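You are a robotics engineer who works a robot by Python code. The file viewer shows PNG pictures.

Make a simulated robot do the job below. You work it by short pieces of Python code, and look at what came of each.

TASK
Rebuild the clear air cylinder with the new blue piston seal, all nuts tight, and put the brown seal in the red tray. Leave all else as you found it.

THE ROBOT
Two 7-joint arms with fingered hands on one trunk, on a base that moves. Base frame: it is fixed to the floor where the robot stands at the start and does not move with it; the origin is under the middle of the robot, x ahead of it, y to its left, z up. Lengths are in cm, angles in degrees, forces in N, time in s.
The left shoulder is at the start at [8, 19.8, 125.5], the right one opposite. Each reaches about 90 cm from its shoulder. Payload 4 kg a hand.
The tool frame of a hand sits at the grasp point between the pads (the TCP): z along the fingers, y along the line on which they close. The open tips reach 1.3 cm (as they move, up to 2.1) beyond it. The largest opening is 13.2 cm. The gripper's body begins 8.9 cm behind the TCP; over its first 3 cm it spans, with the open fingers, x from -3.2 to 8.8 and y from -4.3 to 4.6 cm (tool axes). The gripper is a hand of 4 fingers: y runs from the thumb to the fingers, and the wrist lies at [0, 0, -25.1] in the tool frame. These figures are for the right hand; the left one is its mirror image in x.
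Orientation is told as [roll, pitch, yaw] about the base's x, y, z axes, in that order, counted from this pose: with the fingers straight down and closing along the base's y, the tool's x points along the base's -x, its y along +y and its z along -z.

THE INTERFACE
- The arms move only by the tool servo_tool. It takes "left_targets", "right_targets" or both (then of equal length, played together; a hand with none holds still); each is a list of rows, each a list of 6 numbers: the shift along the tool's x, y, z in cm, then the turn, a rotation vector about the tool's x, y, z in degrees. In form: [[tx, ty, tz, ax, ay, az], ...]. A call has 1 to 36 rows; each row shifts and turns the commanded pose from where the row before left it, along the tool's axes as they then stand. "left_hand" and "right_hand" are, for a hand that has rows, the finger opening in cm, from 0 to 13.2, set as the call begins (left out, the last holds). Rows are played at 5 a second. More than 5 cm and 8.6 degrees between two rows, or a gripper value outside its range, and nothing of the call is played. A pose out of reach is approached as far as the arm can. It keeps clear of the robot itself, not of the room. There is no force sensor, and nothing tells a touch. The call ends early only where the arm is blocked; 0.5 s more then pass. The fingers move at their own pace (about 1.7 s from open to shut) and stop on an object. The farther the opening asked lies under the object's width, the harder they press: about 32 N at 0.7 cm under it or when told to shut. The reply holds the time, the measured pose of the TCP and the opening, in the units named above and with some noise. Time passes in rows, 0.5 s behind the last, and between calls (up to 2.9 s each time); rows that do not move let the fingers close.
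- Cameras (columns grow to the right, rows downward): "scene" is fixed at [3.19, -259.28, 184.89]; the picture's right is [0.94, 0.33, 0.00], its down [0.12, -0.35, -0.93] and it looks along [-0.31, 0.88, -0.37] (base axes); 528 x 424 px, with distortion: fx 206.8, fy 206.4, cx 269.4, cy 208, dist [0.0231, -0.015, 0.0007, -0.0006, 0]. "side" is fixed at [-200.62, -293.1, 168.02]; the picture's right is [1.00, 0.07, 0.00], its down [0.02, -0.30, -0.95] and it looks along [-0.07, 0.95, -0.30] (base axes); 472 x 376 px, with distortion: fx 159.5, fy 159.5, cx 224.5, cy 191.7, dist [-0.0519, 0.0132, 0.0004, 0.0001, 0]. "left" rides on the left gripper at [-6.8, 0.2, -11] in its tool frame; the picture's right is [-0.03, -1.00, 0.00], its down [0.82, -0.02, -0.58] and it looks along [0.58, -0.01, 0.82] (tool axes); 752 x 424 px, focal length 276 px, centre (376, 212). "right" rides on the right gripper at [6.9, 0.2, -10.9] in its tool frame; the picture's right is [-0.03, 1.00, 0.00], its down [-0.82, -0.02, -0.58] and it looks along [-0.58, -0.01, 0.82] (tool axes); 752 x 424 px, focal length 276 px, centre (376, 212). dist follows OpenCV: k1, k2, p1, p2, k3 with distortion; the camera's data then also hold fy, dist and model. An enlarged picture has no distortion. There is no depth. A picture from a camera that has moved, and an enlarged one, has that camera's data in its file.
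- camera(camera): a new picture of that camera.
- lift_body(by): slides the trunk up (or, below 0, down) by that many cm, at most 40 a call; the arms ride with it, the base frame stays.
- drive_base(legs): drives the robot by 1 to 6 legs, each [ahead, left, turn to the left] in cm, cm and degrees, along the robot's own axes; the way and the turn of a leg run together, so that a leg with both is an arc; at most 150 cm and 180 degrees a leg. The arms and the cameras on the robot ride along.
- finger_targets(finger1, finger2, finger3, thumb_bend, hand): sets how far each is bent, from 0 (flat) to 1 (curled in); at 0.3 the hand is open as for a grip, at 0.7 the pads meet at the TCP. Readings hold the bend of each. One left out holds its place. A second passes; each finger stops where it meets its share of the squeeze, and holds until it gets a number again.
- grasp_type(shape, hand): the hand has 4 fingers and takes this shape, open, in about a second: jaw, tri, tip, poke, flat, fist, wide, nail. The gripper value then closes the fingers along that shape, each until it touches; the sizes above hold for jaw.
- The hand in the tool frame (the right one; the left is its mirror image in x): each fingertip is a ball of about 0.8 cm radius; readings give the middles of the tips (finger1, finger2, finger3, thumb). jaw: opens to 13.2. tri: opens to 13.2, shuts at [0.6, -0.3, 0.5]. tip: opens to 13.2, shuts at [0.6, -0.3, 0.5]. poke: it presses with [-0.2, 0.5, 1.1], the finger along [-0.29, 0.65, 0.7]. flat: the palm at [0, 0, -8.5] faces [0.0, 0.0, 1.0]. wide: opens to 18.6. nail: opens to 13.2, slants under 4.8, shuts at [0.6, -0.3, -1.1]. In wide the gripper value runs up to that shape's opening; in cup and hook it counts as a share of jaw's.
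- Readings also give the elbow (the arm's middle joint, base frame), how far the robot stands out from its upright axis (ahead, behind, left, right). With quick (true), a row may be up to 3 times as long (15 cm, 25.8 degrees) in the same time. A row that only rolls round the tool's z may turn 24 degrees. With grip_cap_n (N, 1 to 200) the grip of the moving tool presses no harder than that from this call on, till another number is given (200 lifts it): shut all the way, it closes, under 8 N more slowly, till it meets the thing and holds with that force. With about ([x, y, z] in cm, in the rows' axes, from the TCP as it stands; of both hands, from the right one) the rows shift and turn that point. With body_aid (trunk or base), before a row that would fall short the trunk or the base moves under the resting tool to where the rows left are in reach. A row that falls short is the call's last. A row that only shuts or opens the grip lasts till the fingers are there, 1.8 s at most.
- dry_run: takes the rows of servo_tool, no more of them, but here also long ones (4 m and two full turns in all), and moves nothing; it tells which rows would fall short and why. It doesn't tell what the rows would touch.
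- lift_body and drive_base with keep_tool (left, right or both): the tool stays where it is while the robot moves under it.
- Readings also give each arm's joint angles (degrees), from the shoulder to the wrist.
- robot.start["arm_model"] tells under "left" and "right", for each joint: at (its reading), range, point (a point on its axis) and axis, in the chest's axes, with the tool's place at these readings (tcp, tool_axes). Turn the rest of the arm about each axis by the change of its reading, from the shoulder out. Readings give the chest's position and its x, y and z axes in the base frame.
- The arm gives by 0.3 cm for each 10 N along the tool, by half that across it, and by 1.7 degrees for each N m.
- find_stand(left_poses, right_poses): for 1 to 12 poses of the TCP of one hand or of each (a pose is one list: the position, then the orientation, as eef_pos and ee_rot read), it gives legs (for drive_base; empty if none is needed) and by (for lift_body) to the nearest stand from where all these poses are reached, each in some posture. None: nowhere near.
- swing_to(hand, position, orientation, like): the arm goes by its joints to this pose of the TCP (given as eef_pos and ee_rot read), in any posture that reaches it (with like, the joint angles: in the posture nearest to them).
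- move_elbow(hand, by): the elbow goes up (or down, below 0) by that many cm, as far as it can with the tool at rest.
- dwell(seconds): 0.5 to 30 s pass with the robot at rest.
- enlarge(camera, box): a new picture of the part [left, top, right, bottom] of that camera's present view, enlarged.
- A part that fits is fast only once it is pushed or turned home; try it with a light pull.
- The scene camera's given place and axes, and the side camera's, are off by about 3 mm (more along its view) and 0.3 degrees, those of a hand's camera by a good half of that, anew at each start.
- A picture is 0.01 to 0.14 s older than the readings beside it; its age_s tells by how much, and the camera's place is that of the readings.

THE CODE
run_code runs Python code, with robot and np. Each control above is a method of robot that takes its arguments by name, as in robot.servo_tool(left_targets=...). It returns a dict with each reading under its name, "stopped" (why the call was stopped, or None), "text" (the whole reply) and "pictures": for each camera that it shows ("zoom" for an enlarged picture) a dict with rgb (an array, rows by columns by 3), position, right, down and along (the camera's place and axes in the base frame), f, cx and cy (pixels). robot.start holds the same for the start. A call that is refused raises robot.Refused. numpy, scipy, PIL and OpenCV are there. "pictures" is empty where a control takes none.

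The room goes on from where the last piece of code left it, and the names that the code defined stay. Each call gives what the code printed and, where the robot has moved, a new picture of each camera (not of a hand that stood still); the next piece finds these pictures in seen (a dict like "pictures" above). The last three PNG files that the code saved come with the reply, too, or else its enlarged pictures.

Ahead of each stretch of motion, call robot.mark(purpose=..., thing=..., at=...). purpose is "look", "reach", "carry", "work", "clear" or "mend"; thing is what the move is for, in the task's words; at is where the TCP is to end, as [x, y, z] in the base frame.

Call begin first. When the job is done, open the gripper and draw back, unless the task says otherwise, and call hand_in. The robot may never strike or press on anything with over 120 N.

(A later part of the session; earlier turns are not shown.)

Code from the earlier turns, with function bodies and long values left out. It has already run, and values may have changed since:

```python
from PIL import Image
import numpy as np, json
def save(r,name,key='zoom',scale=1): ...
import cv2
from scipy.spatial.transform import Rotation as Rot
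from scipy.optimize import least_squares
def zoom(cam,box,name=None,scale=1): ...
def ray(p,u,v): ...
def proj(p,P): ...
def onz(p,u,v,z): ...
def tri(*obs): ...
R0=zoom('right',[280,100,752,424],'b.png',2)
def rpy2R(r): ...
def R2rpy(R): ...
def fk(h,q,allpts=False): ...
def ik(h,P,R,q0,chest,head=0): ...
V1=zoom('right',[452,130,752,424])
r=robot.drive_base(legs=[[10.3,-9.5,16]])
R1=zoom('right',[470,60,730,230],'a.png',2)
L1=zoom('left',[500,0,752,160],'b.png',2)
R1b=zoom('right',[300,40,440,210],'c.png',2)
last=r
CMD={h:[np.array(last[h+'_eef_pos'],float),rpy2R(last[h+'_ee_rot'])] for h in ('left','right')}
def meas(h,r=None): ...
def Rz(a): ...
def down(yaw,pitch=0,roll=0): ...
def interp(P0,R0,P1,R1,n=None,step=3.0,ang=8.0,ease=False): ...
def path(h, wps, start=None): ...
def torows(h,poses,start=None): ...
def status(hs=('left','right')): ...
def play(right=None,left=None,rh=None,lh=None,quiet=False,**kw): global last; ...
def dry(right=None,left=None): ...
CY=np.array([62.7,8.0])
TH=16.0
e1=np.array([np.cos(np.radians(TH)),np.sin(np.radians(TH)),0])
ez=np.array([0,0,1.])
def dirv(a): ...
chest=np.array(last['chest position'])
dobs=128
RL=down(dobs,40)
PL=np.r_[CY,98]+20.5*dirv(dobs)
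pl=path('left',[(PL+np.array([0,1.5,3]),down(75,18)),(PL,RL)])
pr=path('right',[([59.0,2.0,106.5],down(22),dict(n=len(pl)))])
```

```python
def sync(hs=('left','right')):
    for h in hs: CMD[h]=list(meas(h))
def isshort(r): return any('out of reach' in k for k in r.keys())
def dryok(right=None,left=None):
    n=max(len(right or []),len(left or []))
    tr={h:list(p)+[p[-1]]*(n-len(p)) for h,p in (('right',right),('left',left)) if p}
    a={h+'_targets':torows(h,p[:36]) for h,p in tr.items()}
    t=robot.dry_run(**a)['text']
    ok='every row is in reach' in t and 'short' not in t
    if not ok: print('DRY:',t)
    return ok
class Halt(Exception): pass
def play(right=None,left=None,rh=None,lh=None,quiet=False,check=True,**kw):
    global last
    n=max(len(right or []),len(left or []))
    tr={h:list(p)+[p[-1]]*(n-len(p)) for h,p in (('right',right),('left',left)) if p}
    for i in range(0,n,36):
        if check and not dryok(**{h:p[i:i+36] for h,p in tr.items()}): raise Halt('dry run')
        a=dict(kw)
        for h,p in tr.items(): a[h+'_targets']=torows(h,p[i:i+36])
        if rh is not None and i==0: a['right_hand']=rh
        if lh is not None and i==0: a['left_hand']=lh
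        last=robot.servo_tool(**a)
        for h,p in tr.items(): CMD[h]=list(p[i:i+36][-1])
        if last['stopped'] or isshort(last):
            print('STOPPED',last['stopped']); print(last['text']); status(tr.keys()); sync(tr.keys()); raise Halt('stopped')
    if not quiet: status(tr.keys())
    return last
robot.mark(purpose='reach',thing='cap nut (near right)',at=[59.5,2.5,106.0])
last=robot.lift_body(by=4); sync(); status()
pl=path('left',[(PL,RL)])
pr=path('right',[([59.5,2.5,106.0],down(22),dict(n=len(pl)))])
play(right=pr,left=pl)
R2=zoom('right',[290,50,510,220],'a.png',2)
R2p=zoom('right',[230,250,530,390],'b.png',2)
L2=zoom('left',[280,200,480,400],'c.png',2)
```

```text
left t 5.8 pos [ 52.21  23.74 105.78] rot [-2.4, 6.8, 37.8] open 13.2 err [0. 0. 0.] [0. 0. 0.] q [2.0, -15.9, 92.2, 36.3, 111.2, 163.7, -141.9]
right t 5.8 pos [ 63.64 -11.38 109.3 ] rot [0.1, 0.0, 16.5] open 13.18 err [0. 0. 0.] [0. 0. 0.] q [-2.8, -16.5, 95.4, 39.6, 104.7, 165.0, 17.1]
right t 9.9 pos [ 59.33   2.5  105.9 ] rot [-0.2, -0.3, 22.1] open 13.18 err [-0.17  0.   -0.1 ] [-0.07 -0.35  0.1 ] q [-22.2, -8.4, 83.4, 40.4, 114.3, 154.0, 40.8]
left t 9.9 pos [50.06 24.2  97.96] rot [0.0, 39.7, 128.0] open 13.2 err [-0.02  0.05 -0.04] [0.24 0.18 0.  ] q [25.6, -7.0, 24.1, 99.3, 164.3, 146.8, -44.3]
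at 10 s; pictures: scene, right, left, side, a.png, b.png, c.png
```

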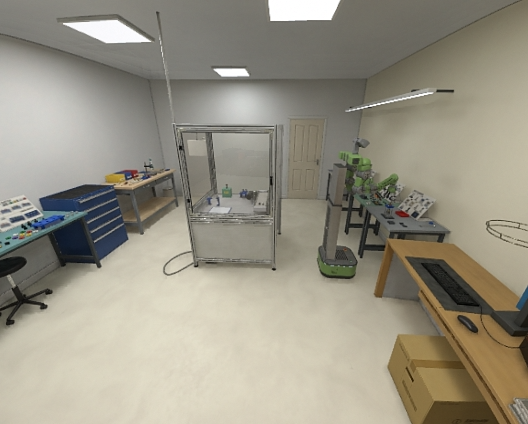

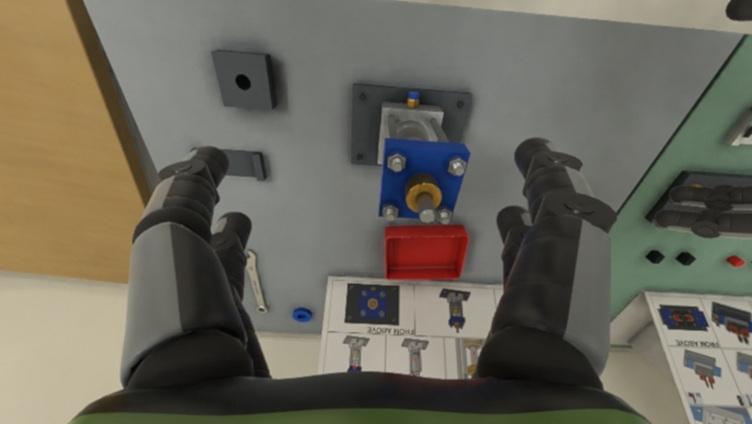

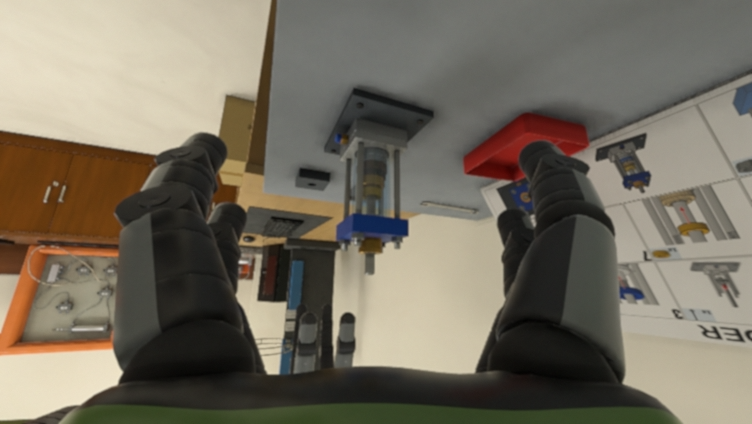

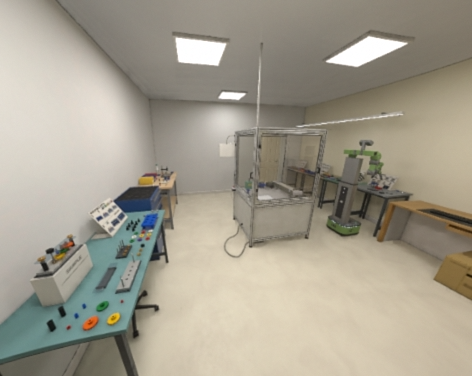

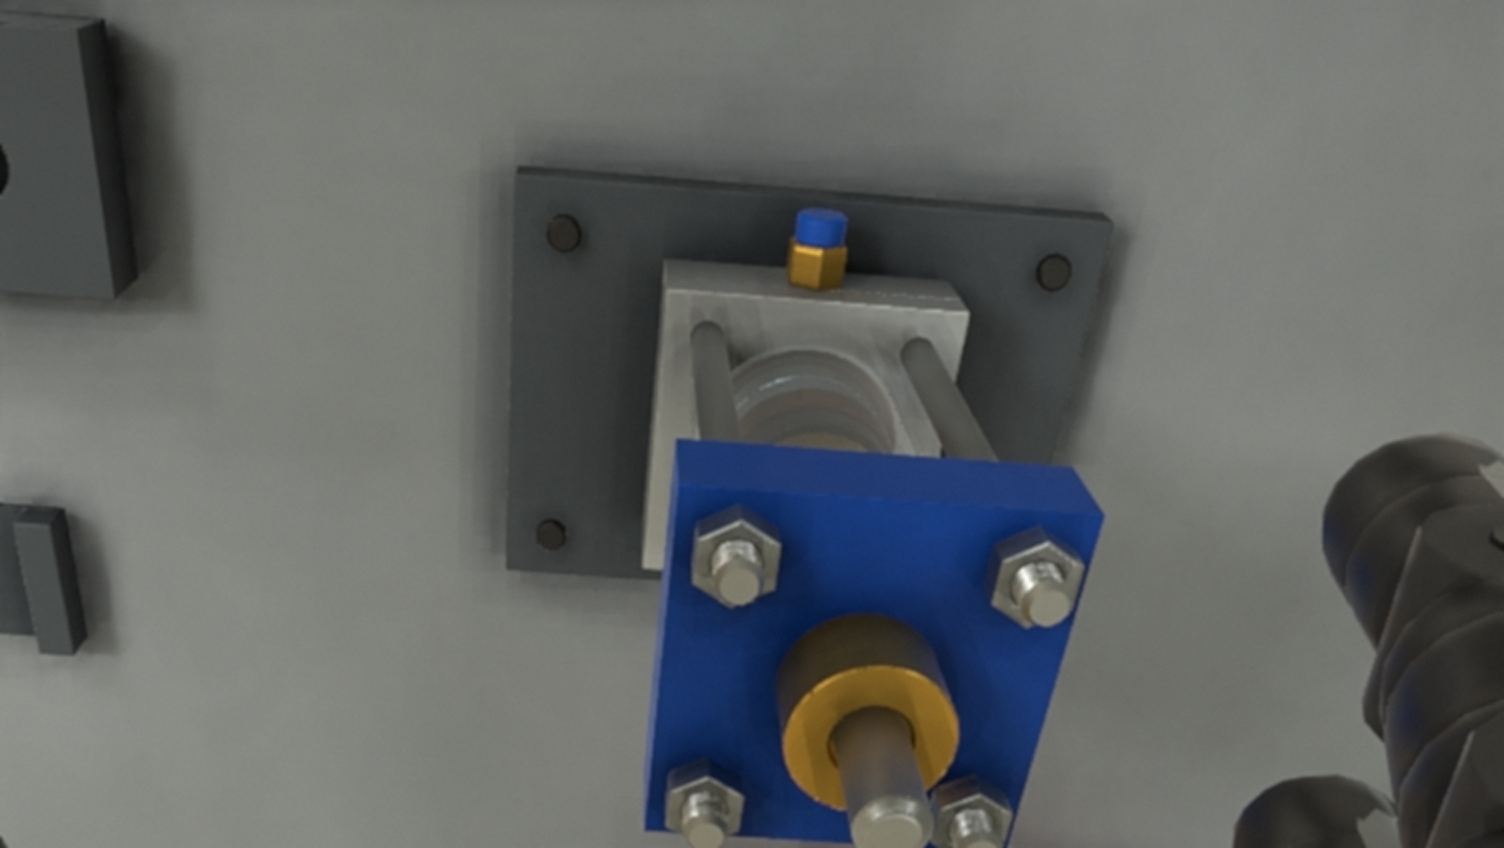

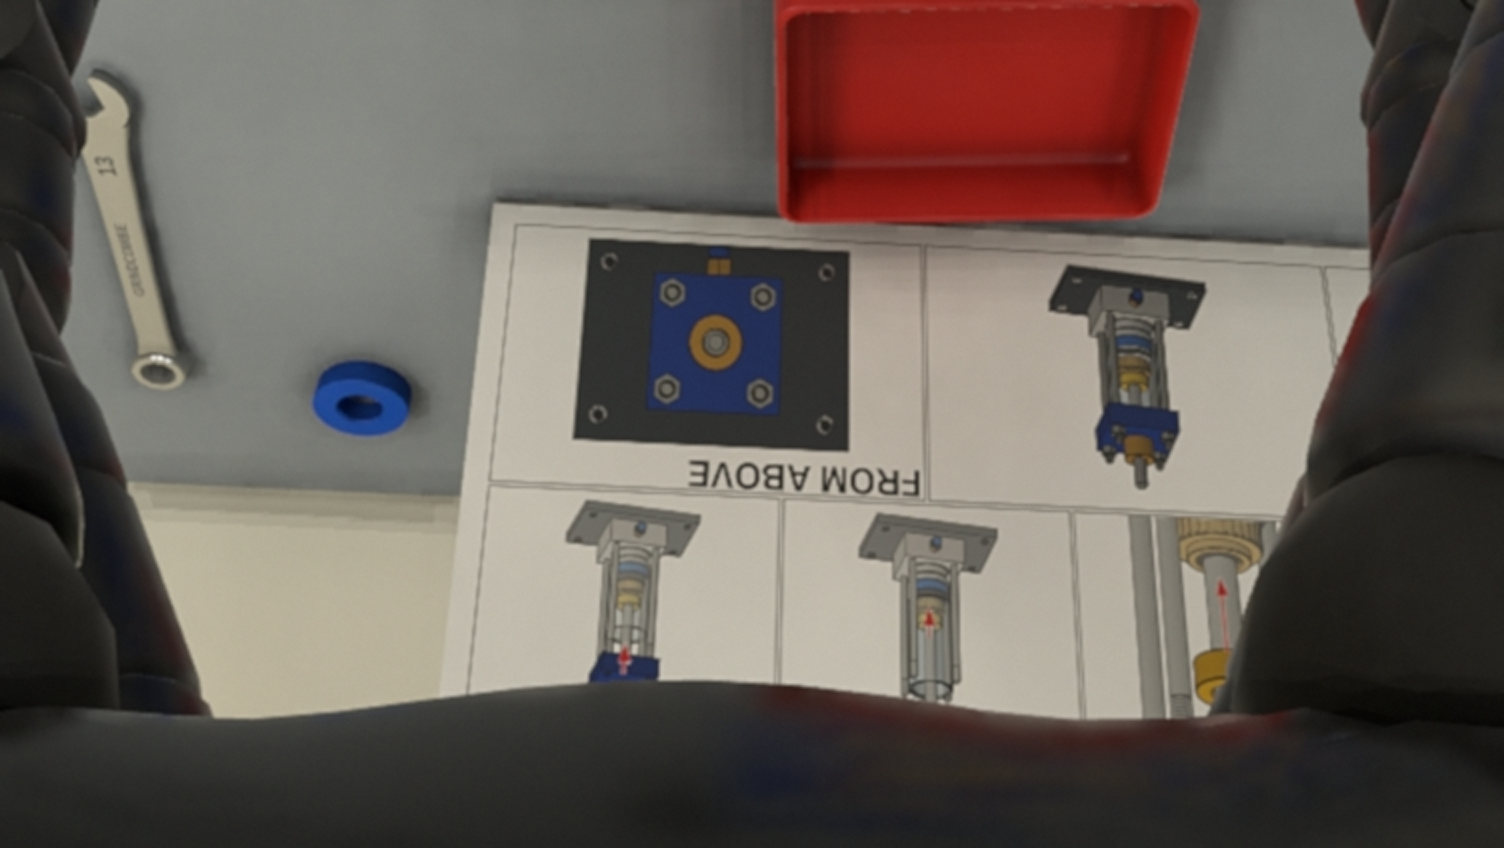

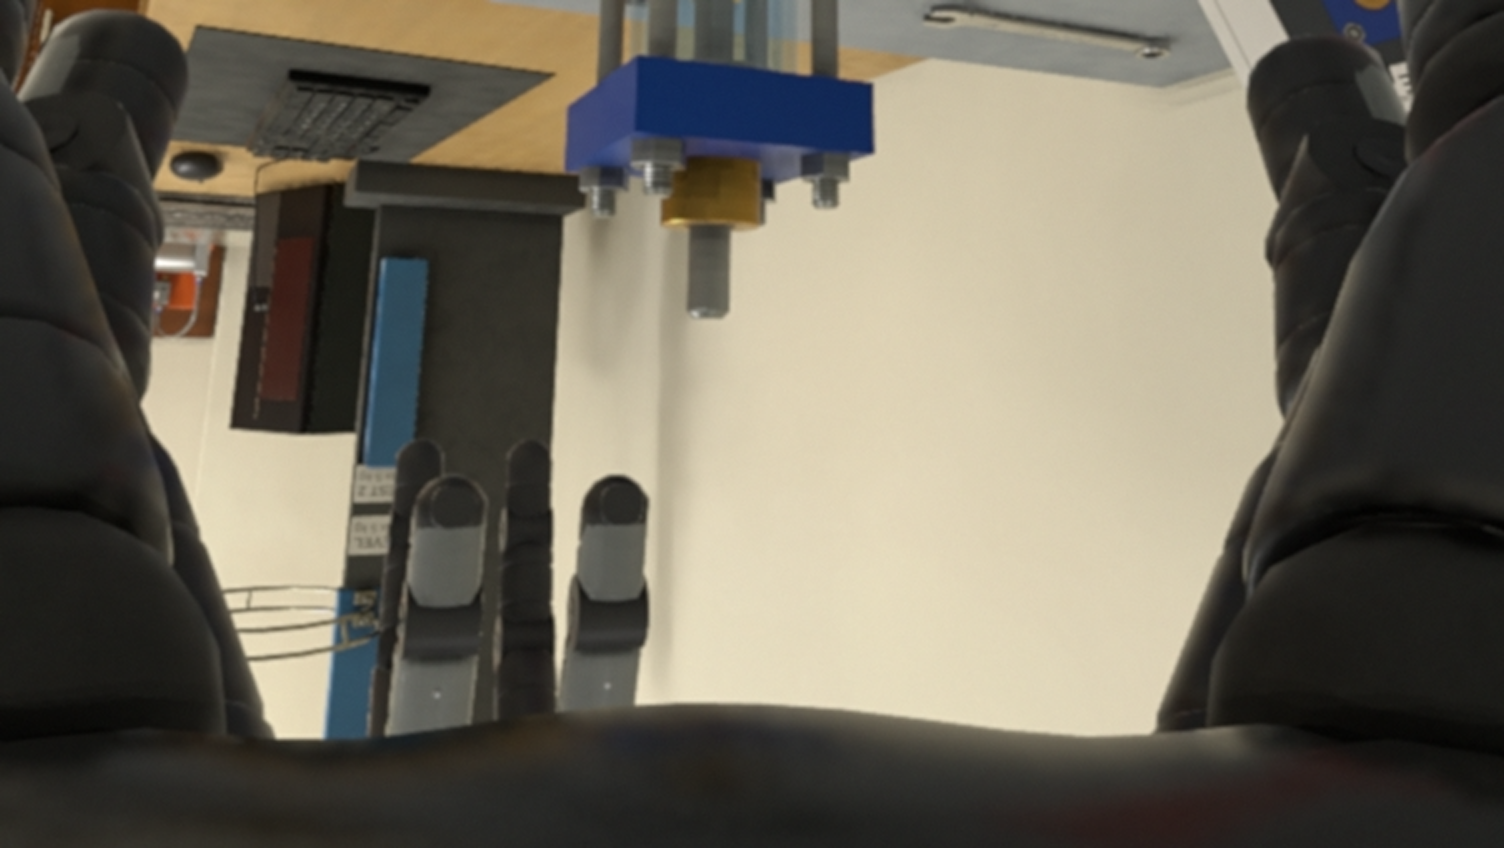

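```python
def flip(p):
    q=dict(p); H,W=p['rgb'].shape[:2]
    q['rgb']=np.ascontiguousarray(p['rgb'][::-1,::-1]); q['right']=-np.array(p['right']); q['down']=-np.array(p['down'])
    q['cx']=W-1-p['cx']; q['cy']=H-1-p['cy']; return q
def crop(p,box,scale=1):
    q=dict(p); l,t,r_,b=[int(v) for v in box]
    im=p['rgb'][t:b,l:r_]
    if scale!=1: im=cv2.resize(im,None,fx=scale,fy=scale,interpolation=cv2.INTER_CUBIC)
    q['rgb']=im; q['f']=p['f']*scale; q['cx']=(p['cx']-l+.5)*scale-.5; q['cy']=(p['cy']-t+.5)*scale-.5; return q
def sv(p,name): Image.fromarray(p['rgb']).save(name); return p
La=sv(flip(zoom('left',[312,135,437,205],None,2)),'a.png')
Lb=sv(flip(zoom('left',[312,206,437,278],None,2)),'b.png')
Lc=sv(flip(zoom('left',[590,120,752,330],None,2)),'c.png')
```

```text
at 10 s; pictures: a.png, b.png, c.png
```

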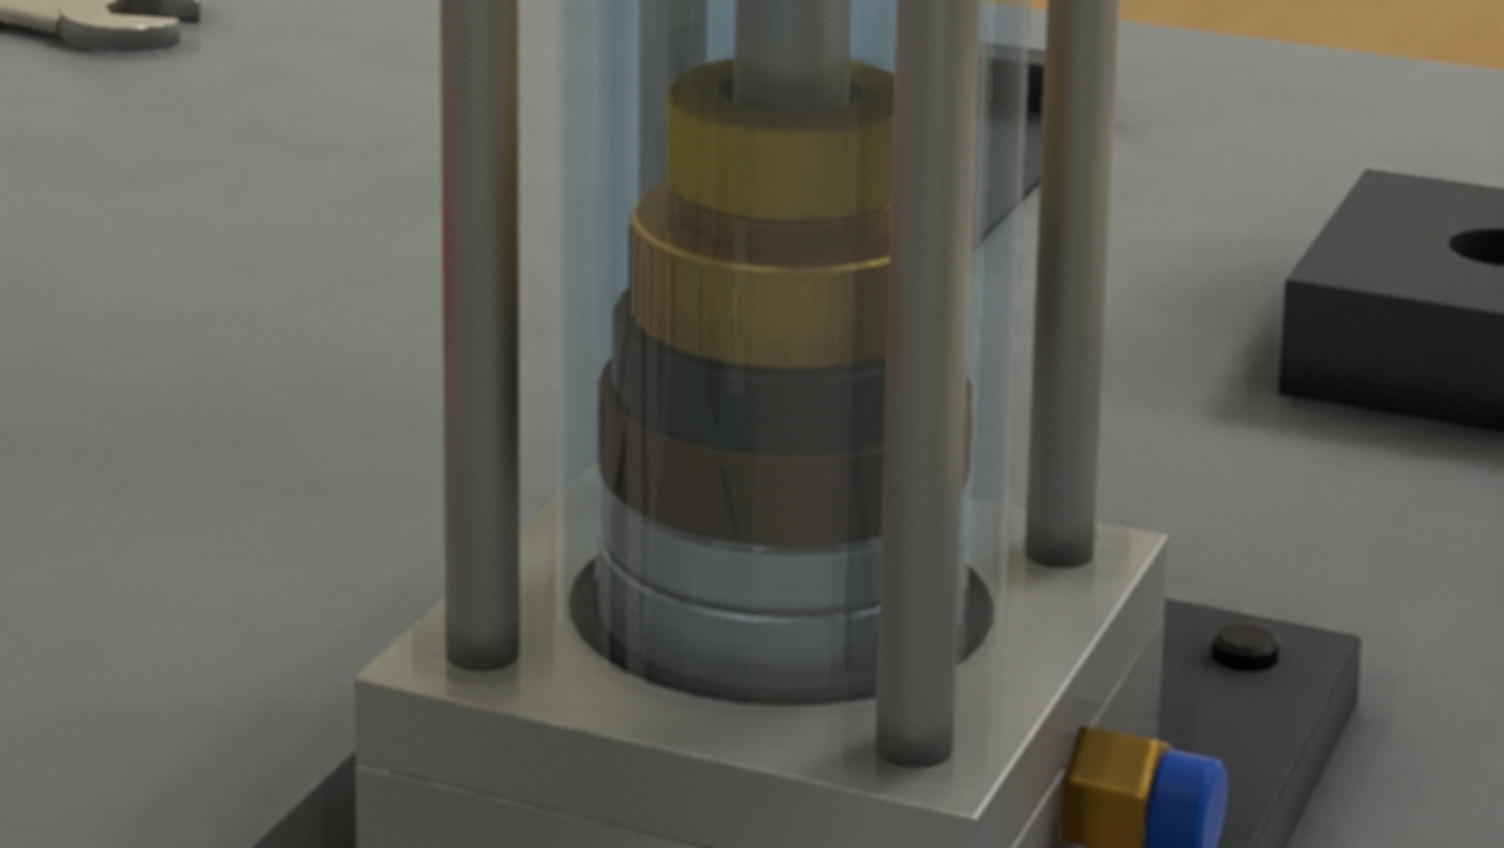

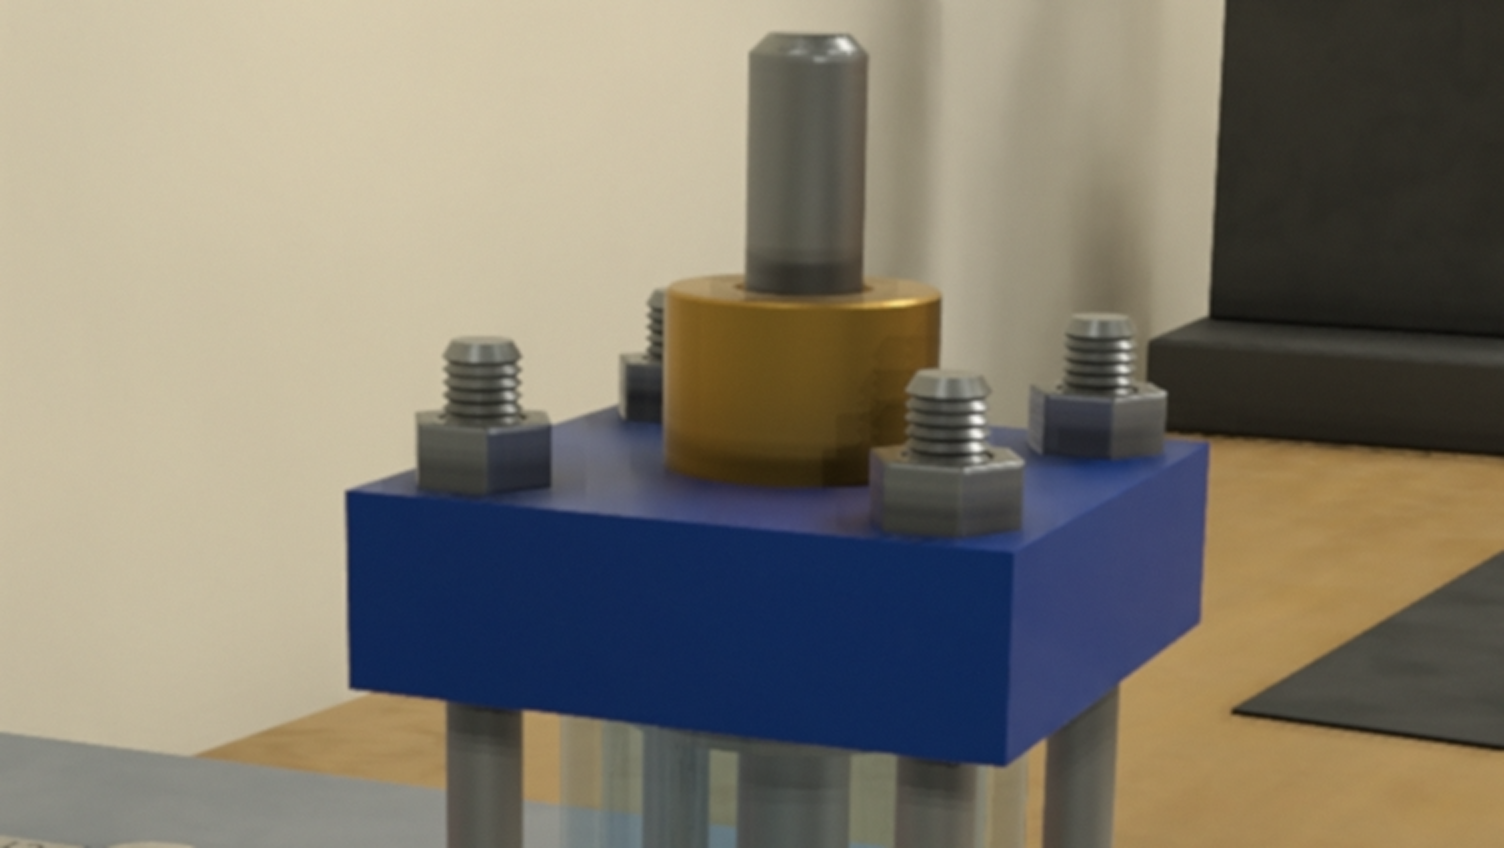

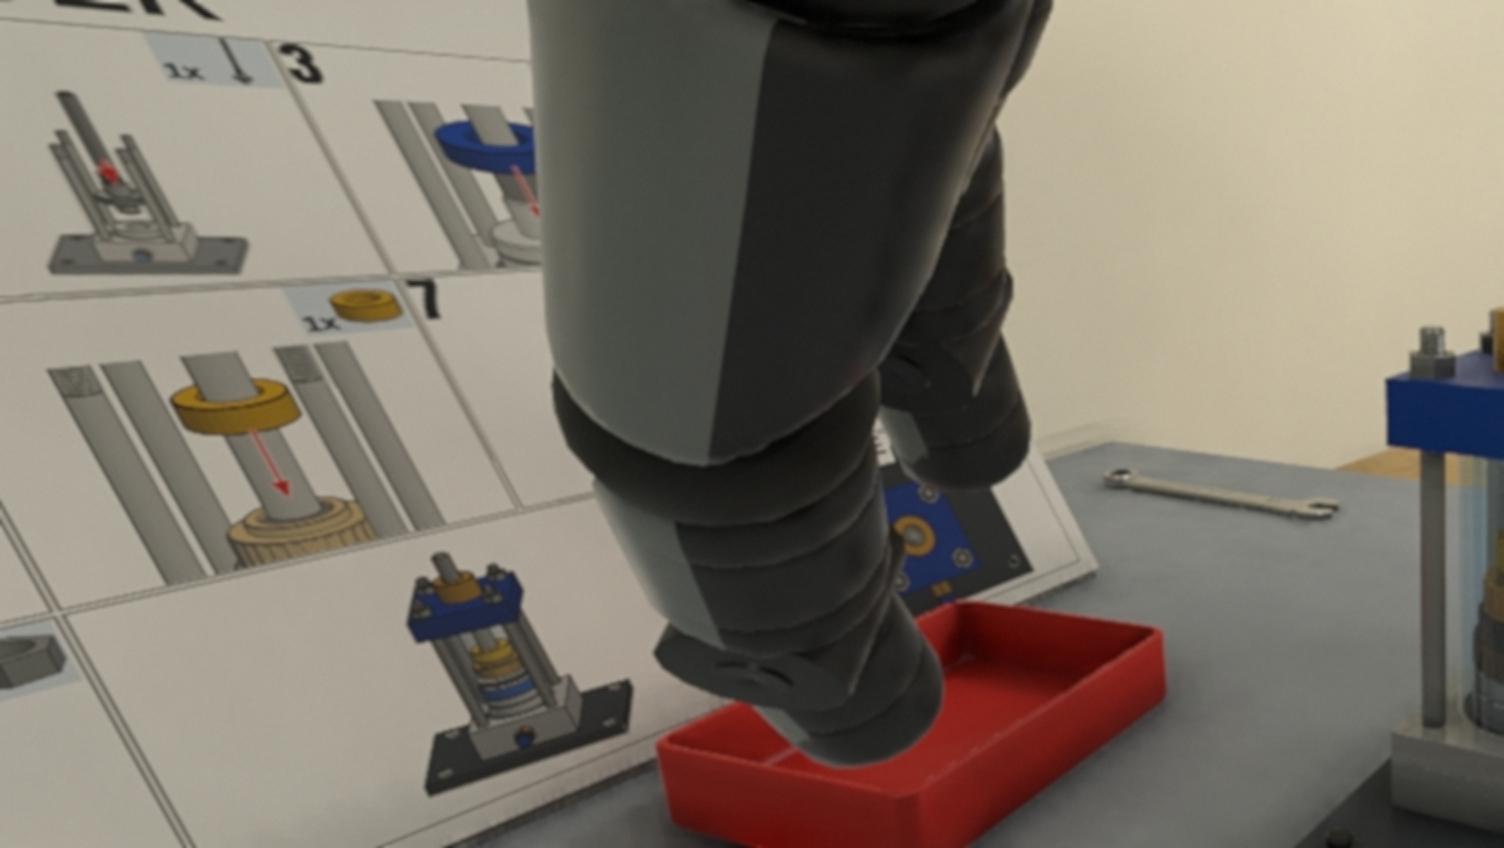

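```python
def corr(p,c):
    q=dict(p); sg=-1 if p.get('flipped') else 1
    Rc=np.stack([sg*np.array(p['right']),sg*np.array(p['down']),np.array(p['along'])],1)
    q['position']=np.array(p['position'])+Rc@c[:3]
    Rn=Rc@Rot.from_rotvec(np.radians(c[3:6])).as_matrix()
    q['right'],q['down'],q['along']=sg*Rn[:,0],sg*Rn[:,1],Rn[:,2]; return q
_flip=flip
def flip(p):
    q=_flip(p); q['flipped']=not p.get('flipped',False); return q
for p in (La,Lb,Lc): p['flipped']=True
R0b=None
SG={'NR':(-1,-1),'NL':(-1,1),'FR':(1,-1),'FL':(1,1)}
names=['cx','cy','th','a','zct','zcb','s','zst','zbt','zrod','ab']
def mpt(m,n):
    c=np.array([m['cx'],m['cy'],0]); u=dirv(m['th']); v=dirv(m['th']+90)
    if n=='rod': return c+ez*m['zrod']
    k,w=n[:-2],SG[n[-2:]]
    d,z={'cap':(m['a'],m['zct']),'capb':(m['a'],m['zcb']),'stud':(m['s'],m['zst']),'base':(m['ab'],m['zbt'])}[k]
    return c+u*d*w[0]+v*d*w[1]+ez*z
OBS=[('right',R1,{'studNR':(915,490),'studNL':(1252,478),'rod':(1159,741),'capNR':(810,396),'capNL':(1275,381),'capbNL':(1157,339),'capbNR':(727,351),'baseNL':(770,199),'baseNR':(447,210),'scrNL':(815,151),'scrNR':(295,168),'scrFR':(222,481)}),
('right',R2,{'studNR':(739,584),'studNL':(1049,606),'studFR':(707,835),'rod':(892,835),'capNR':(677,483),'capNL':(1104,514),'capFR':(645,829),'capbNR':(677,438),'capbNL':(1073,467),'baseNL':(969,311),'baseNR':(665,289),'baseFR':(643,568),'scrNR':(564,234),'scrNL':(1054,273),'scrFR':(551,535)}),
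('right',R0,{'studFR':(1461,783),'capFR':(1358,751),'capbFR':(1308,684),'capbNR':(1385,566),'capNR':(1462,637),'baseNL':(1351,313),'baseNR':(1145,354),'scrNL':(1368,248),'hole':(716,395)}),
('right',R1b,{'hole':(862,260),'scrNR':(1443,268),'scrFR':(1370,581)}),
('right',V1,{'hole':(295,104),'scrNL':(569.5,35),'capNL':(684,141)}),
('left',L1,{'studNR':(1276,722),'studNL':(828,712),'studFL':(1128,168),'capNR':(1183,763),'capNL':(614,751),'capFL':(948,35),'capbNL':(520,693),'capbFL':(798,38),'baseNL':(237,521),'baseFL':(374,52),'scrNL':(54,511),'scrFL':(163,22)}),
('left',Lb,{'studNL':(949,373),'studFL':(483,340),'studNR':(1100,316),'rod':(809,35),'capFL':(346,491),'capNL':(1014,551),'capNR':(1209,443),'capbFL':(350,687),'capbNL':(1004,765),'capbNR':(1200,622)}),
('left',La,{'baseFL':(357,679),'baseNL':(974,818),'baseNR':(1167,535),'scrNR':(1246,639)})]
def BA(OBS,verbose=True):
    free=['scrNL','scrNR','scrFR','scrFL','hole']
    x0=np.r_[62.7,8,16,3.4,96.3,94.3,2.4,97.6,85.1,100.2,3.4,np.zeros(12),57,12.4,82.6,60,1,82.6,67,3,82.6,64,15,82.6,63.8,-11.8,83.4,np.zeros(6*len(OBS))]
    def unpack(x):
        return dict(zip(names,x[:11])),{'right':x[11:17],'left':x[17:23]},dict(zip(free,x[23:38].reshape(-1,3))),x[38:].reshape(-1,6)
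    def f(x,show=False):
        m,c,fr,pv=unpack(x); res=[]
        for i,(h,p,o) in enumerate(OBS):
            q=corr(p,c[h]+pv[i])
            for n,uv in o.items():
                P=fr[n] if n in fr else mpt(m,n)
                e=(proj(q,P)[0]-uv)/2.0; res+=list(e)
                if show and np.abs(e).max()>1.5: print(i,n,e*2)
        for h in c: res+=list(c[h][:3]/0.17)+list(c[h][3:]/0.17)
        res+=list((pv/np.array([.04,.04,.04,.05,.05,.05])).ravel())
        return np.array(res)
    s=least_squares(f,x0,loss='soft_l1'); m,c,fr,pv=unpack(s.x)
    sd=np.sqrt(np.diag(np.linalg.inv(s.jac.T@s.jac)))
    if verbose:
        f(s.x,True); print({k:round(v,3) for k,v in m.items()}); print(c); print(fr); print(pv); print('sd',sd[:23])
    return m,c,fr
M,CC,FR_=BA(OBS)
```

```text
code17:46: RuntimeWarning: invalid value encountered in sqrt
  sd=np.sqrt(np.diag(np.linalg.inv(s.jac.T@s.jac)))
0 studNR [-0.54  3.55]
0 studNL [1.6  6.39]
0 rod [ 4.65 -1.21]
0 capbNL [-3.09 -0.57]
0 baseNR [ 3.6 -0.8]
2 studFR [3.25 1.97]
2 capFR [ 6.05 -0.65]
2 capbNR [-4.97  0.79]
2 capNR [-6.49 -1.54]
5 studFL [-0.75  3.33]
5 capFL [ 5.77 -2.41]
{'cx': np.float64(62.596), 'cy': np.float64(7.833), 'th': np.float64(16.269), 'a': np.float64(3.395), 'zct': np.float64(96.324), 'zcb': np.float64(94.355), 's': np.float64(2.412), 'zst': np.float64(97.722), 'zbt': np.float64(85.247), 'zrod': np.float64(100.621), 'ab': np.float64(3.388)}
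{'right': array([ 0.04, -0.09, -0.13,  0.01,  0.1 , -0.04]), 'left': array([ 0.21, -0.24, -0.12,  0.05, -0.01,  0.04])}
{'scrNL': array([57.31, 12.37, 82.79]), 'scrNR': array([60.59,  1.14, 82.87]), 'scrFR': array([67.97,  3.34, 82.73]), 'scrFL': array([64.64, 14.4 , 82.53]), 'hole': array([ 63.64, -11.79,  83.53])}
[[-0.    0.    0.01  0.01 -0.01  0.01]
 [ 0.    0.01 -0.   -0.02 -0.    0.01]
 [ 0.02 -0.   -0.02 -0.    0.06 -0.  ]
 [-0.01 -0.01 -0.    0.01 -0.   -0.  ]
 [-0.01 -0.01  0.01  0.01 -0.01 -0.01]
 [ 0.01 -0.01 -0.    0.   -0.01 -0.01]
 [-0.    0.    0.   -0.01  0.01  0.  ]
 [-0.   -0.01 -0.    0.01  0.01  0.01]]
sd [0.1  0.07 0.13 0.01 0.18 0.18 0.01 0.18 0.19 0.17 0.01 0.11 0.09 0.17 0.09 0.11 0.1  0.07 0.16 0.11 0.08 0.11 0.09]
at 10 s; pictures: none, as the robot has not moved
```

```python
def onaxis(q,u,v,c):
    # point on the vertical plane through c facing the camera -> (lateral offset, z)
    o,d=ray(q,u,v); n=np.r_[c[:2]-o[:2],0]; n/=np.linalg.norm(n)
    P=o+d*((np.r_[c[:2],0]-o)@n)/(d@n); t=np.array([n[1],-n[0],0])
    return np.array([(P-np.r_[c[:2],0])@t,P[2]])
def front(q,u,v,c,r):
    o,d=ray(q,u,v); n=np.r_[c[:2]-o[:2],0]; n/=np.linalg.norm(n)
    P=o+d*((np.r_[c[:2],0]-r*n-o)@n)/(d@n); return P[2]
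qa=corr(La,CC['left']); qb=corr(Lb,CC['left']); C0=mpt(M,'rod')
s=mpt(M,'studNL'); print('nutNL',onaxis(qb,870,490,s),onaxis(qb,1023,490,s),'stud',onaxis(qb,906,400,s),onaxis(qb,991,400,s),'nut top/bot',front(qb,960,472,s,.72),front(qb,960,535,s,.72))
s=mpt(M,'studFL'); print('nutFL',onaxis(qb,417,450,s),onaxis(qb,551,450,s))
print('gland',onaxis(qb,663,300,C0),onaxis(qb,942,300,C0),front(qb,800,306,C0,1.4),'rod',onaxis(qb,748,100,C0),onaxis(qb,867,100,C0))
print('tube',onaxis(qb,560,780,C0),onaxis(qb,1029,800,C0))
for n,l,vt,vb in [('yellow',(668,120),128,221),('nut',(630,250),268,367),('black',(614,330),375,455),('brown',(599,420),455,546),('pist',(600,520),546,617),('recess',(569,600),700,700)]:
    a=onaxis(qa,*l,C0); r_=abs(a[0]); print(n,'dia',round(2*r_,2),'top',round(front(qa,790,vt,C0,r_),2),'bot',round(front(qa,790,vb,C0,r_),2))
print(onaxis(qa,971,420,C0),onaxis(qa,994,600,C0))
q=corr(R2p,CC['right'])
a,b=onz(q,313,400,82.5),onz(q,412,403,82.5); print('seal',(a+b)/2,np.linalg.norm(a-b)); a,b=onz(q,336,406,82.5),onz(q,383,407,82.5); print('seal hole',np.linalg.norm(a-b))
```

```text
nutNL [-0.71 96.62] [ 0.71 96.65] stud [-0.4  97.47] [ 0.38 97.48] nut top/bot 96.93024291486637 96.35175581464163
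nutFL [-0.64 96.64] [ 0.67 96.64]
gland [-1.42 97.98] [ 1.4  98.02] 98.10751729950313 rod [-0.59 99.98] [ 0.59 99.99]
tube [-2.46 92.92] [ 2.48 92.8 ]
yellow dia 2.57 top 91.16 bot 90.17
nut dia 3.35 top 89.81 bot 88.74
black dia 3.68 top 88.72 bot 87.85
brown dia 3.99 top 87.92 bot 86.91
pist dia 3.96 top 86.91 bot 86.11
recess dia 4.63 top 85.35 bot 85.35
[ 1.99 87.47] [ 2.31 85.37]
seal [106.15   3.51  82.5 ] 4.120220078446126
seal hole 1.96654954348238
at 10 s; pictures: none, as the robot has not moved
```

```python
ST={k:mpt(M,'stud'+k) for k in SG}; print(ST)
last=robot.grasp_type(shape='tip',hand='right'); print(last['right_fingertips'],last['right_opening'])
def tcp_for(Pw,R,off): return np.array(Pw,float)-R@np.array(off,float)
R_=down(16.3); P_=tcp_for(np.r_[ST['NR'][:2],102.5],R_,[0.6,-0.3,0.5])
robot.mark(purpose='reach',thing='cap nut (near right)',at=list(map(float,P_)))
play(right=path('right',[(P_,R_,dict(n=7))]),rh=2.3)
print(last['right_fingertips'],last['right_bend'])
R3=zoom('right',[250,90,500,300],'a.png',2)
L3=sv(flip(zoom('left',[270,210,470,370],None,2)),'b.png')
Sx=zoom('scene',[372,180,412,212],'c.png',2)
```

```text
{'NR': array([60.96,  4.84, 97.72]), 'NL': array([59.6 ,  9.47, 97.72]), 'FR': array([65.59,  6.19, 97.72]), 'FL': array([64.24, 10.82, 97.72])}
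[[1.85, 7.38, 0.46], [-1.79, 7.4, 0.5], [-1.79, -7.34, 0.5], [1.84, -7.3, 0.5]] 13.18
right t 12.7 pos [ 61.35   5.15 103.08] rot [-0.1, -0.3, 16.7] open 3.09 err [-0.1  -0.15  0.08] [-0.01 -0.32  0.4 ] q [-23.3, 1.1, 70.6, 40.2, 121.7, 145.3, 54.5]
[[1.75, 2.23, 0.57], [-1.87, 2.31, 0.69], [-1.77, -2.28, 0.56], [1.78, -2.57, 0.52]] [0.62, 0.62, 0.62, 0.59]
at 13 s; pictures: scene, right, side, a.png, b.png, c.png
```

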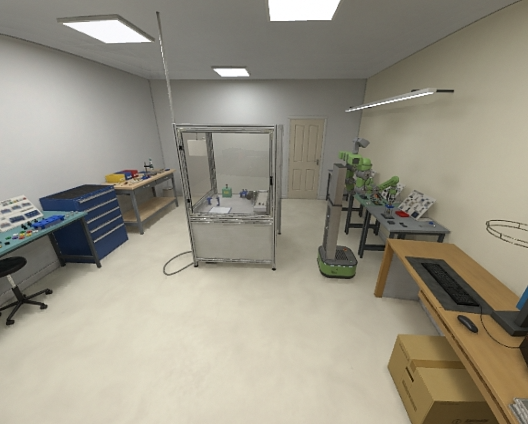

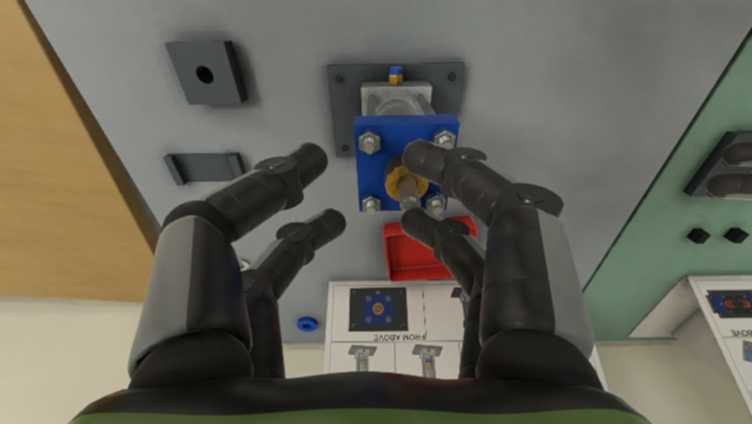

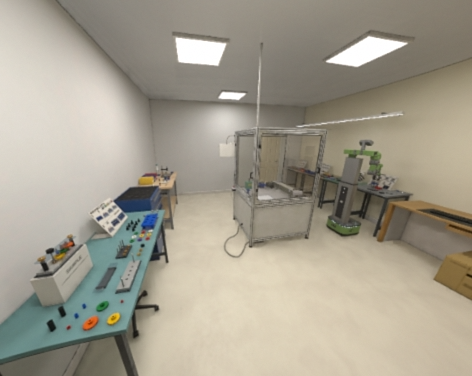

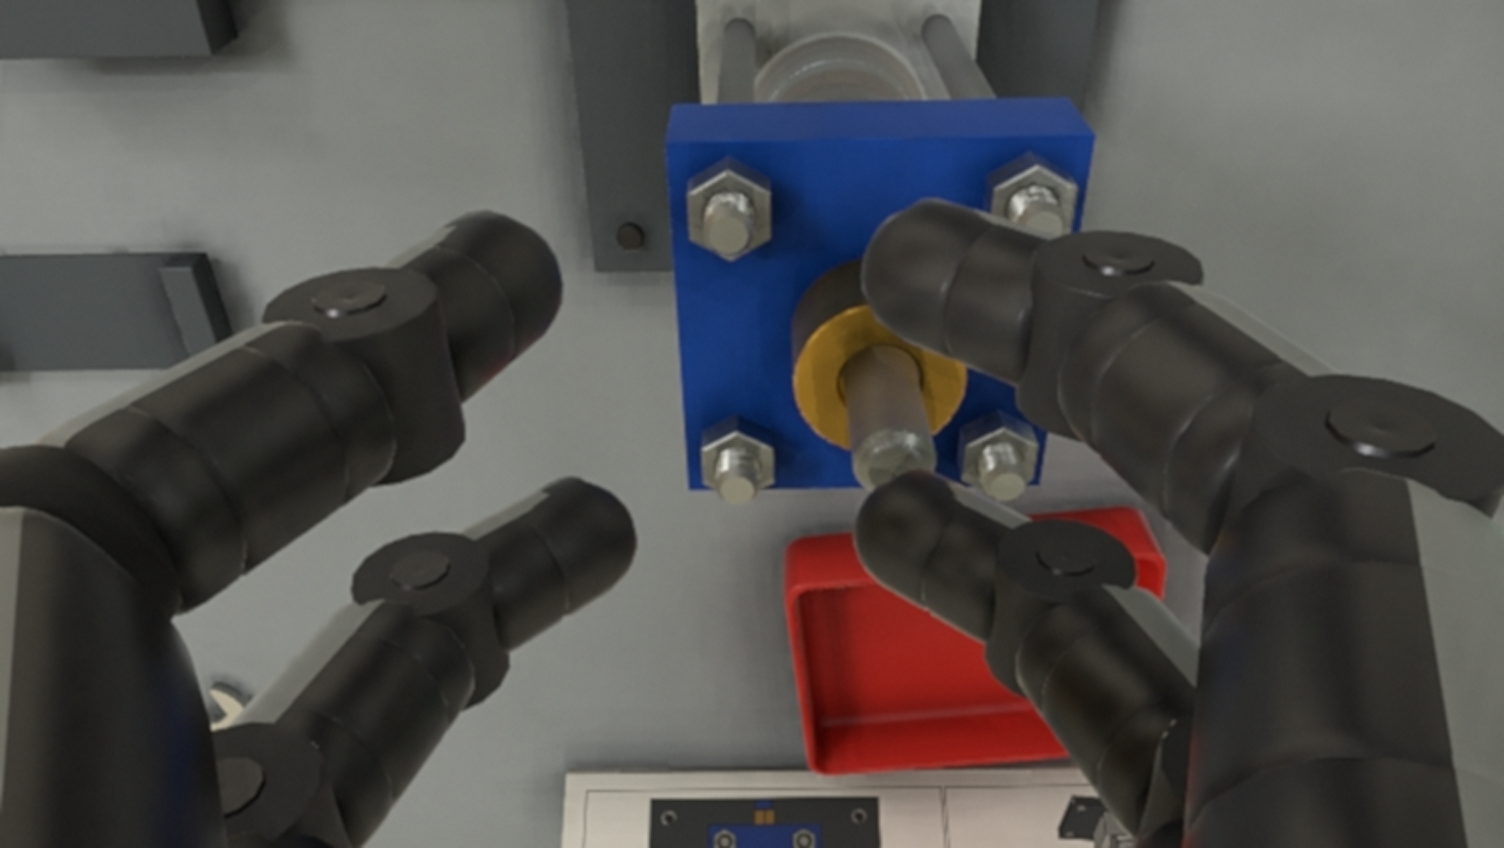

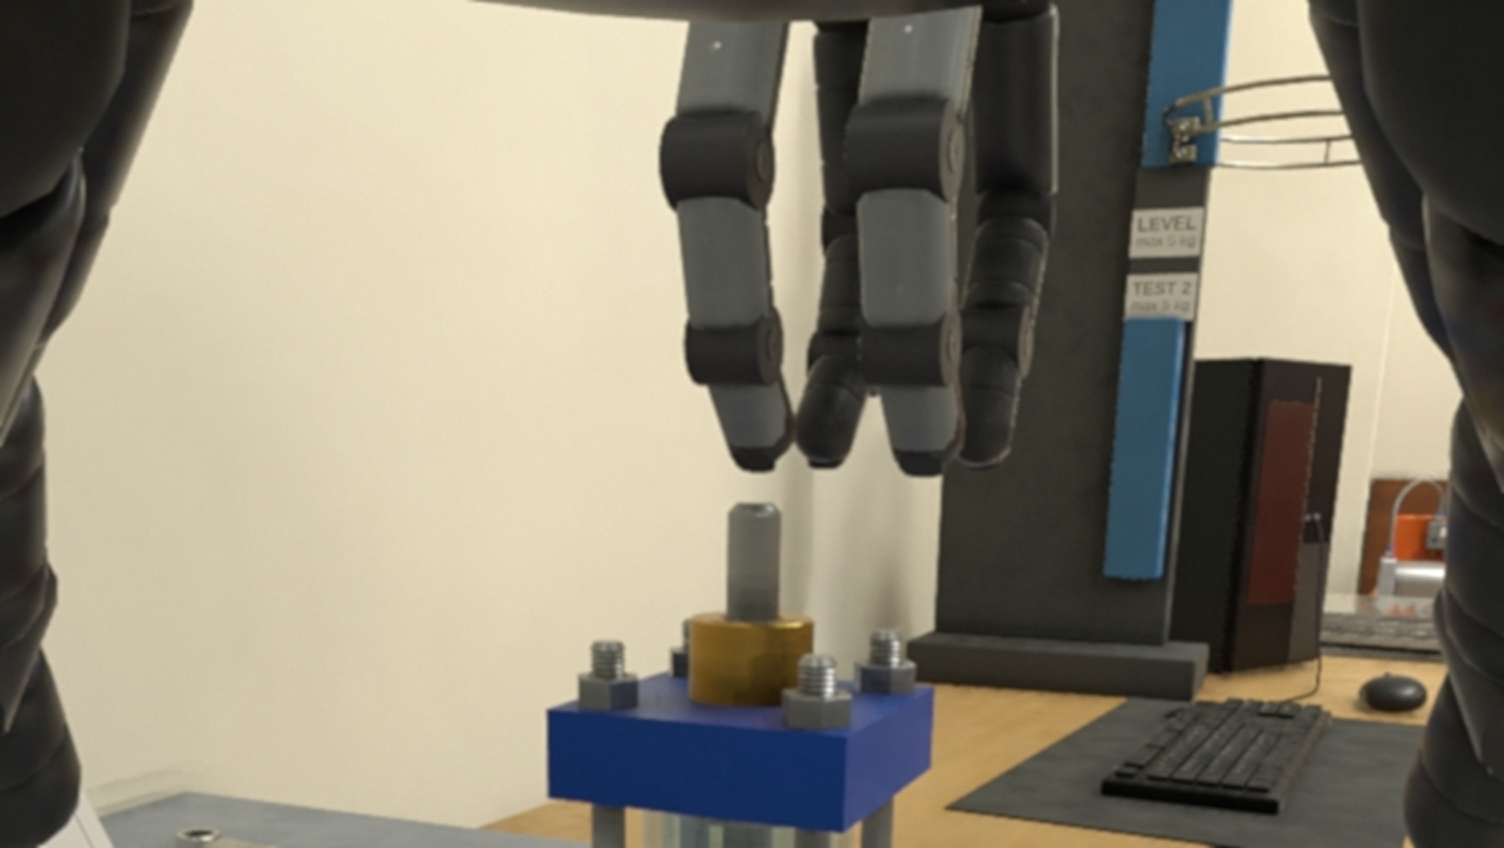

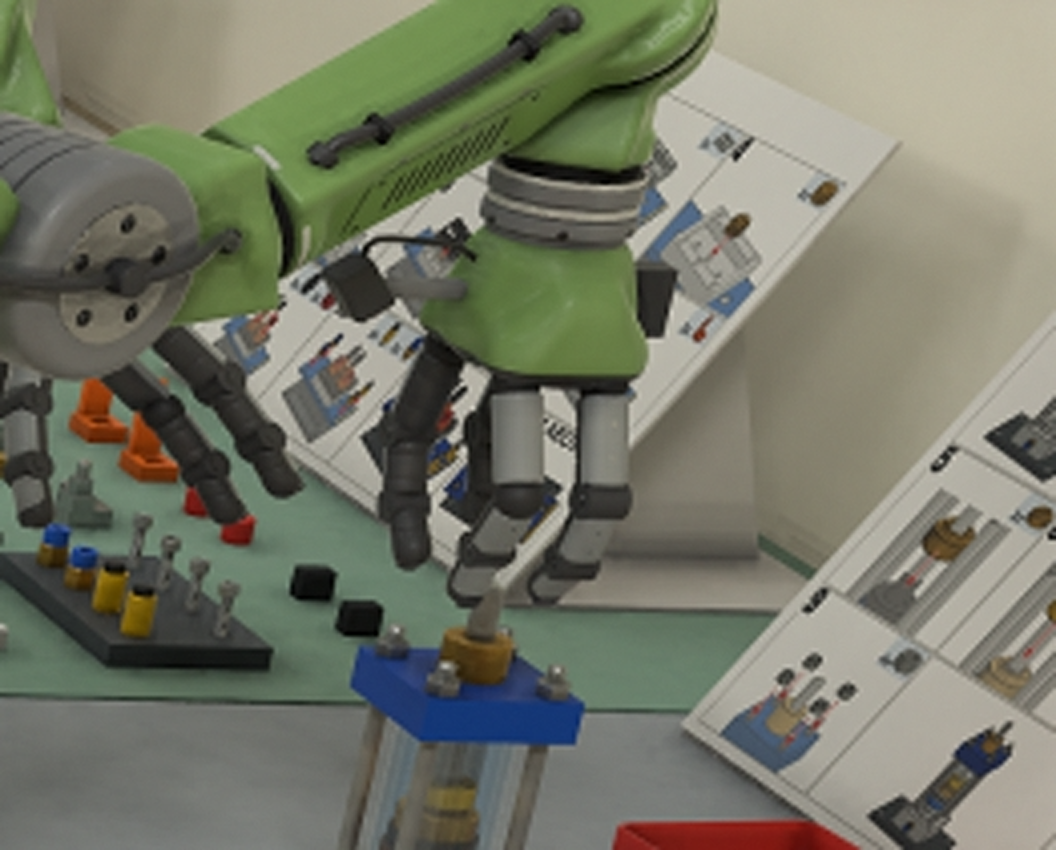

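```python
def tips(h='right',r=None):
    r=r or last; P,R=meas(h,r); return P+np.array(r[h+'_fingertips'])@R.T
def sphere_outline(q,c,r,n=48):
    o=np.array(q['position']); d=c-o; L=np.linalg.norm(d); d=d/L
    a=np.cross(d,[0.3,0.5,0.8]); a/=np.linalg.norm(a); b=np.cross(d,a)
    cc=c-d*r*r/L; rr=r*np.sqrt(1-r*r/L/L); t=np.linspace(0,2*np.pi,n)
    return cc+rr*(np.outer(np.cos(t),a)+np.outer(np.sin(t),b))
def circ(c,r,z=None,n=60):
    t=np.linspace(0,2*np.pi,n); c=np.array(c,float)
    return np.stack([c[0]+r*np.cos(t),c[1]+r*np.sin(t),np.full(n,c[2] if z is None else z)],1)
def hexa(c,ang,z,af=1.3):
    return np.array([np.r_[c[:2],z]+dirv(ang+60*i)*af/np.sqrt(3) for i in range(7)])
def draw(q,curves,name,col=(0,255,0),dots=False):
    im=np.ascontiguousarray(q['rgb'].copy())
    for c in curves:
        uv=proj(q,c)
        if dots:
            for p in uv: cv2.circle(im,(int(round(p[0]*16)),int(round(p[1]*16))),20,col,-1,cv2.LINE_AA,4)
        else: cv2.polylines(im,[np.round(uv*16).astype(np.int32)],False,col,1,cv2.LINE_AA,4)
    Image.fromarray(im).save(name)
def capcurves():
    return [np.array([mpt(M,'cap'+k) for k in ('NR','NL','FL','FR','NR')])]+[hexa(ST[k],M['th'],96.93) for k in ST]+[circ(ST[k],.28) for k in ST]+[circ(mpt(M,'rod'),.42)]
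T3=tips(); last3=last
for nm,p,h in (('a.png',R3,'right'),('b.png',L3,'left')):
    q=corr(p,CC[h]); draw(q,[sphere_outline(q,t,.8) for t in T3]+capcurves(),nm)
```

```text
at 13 s; pictures: a.png, b.png
```

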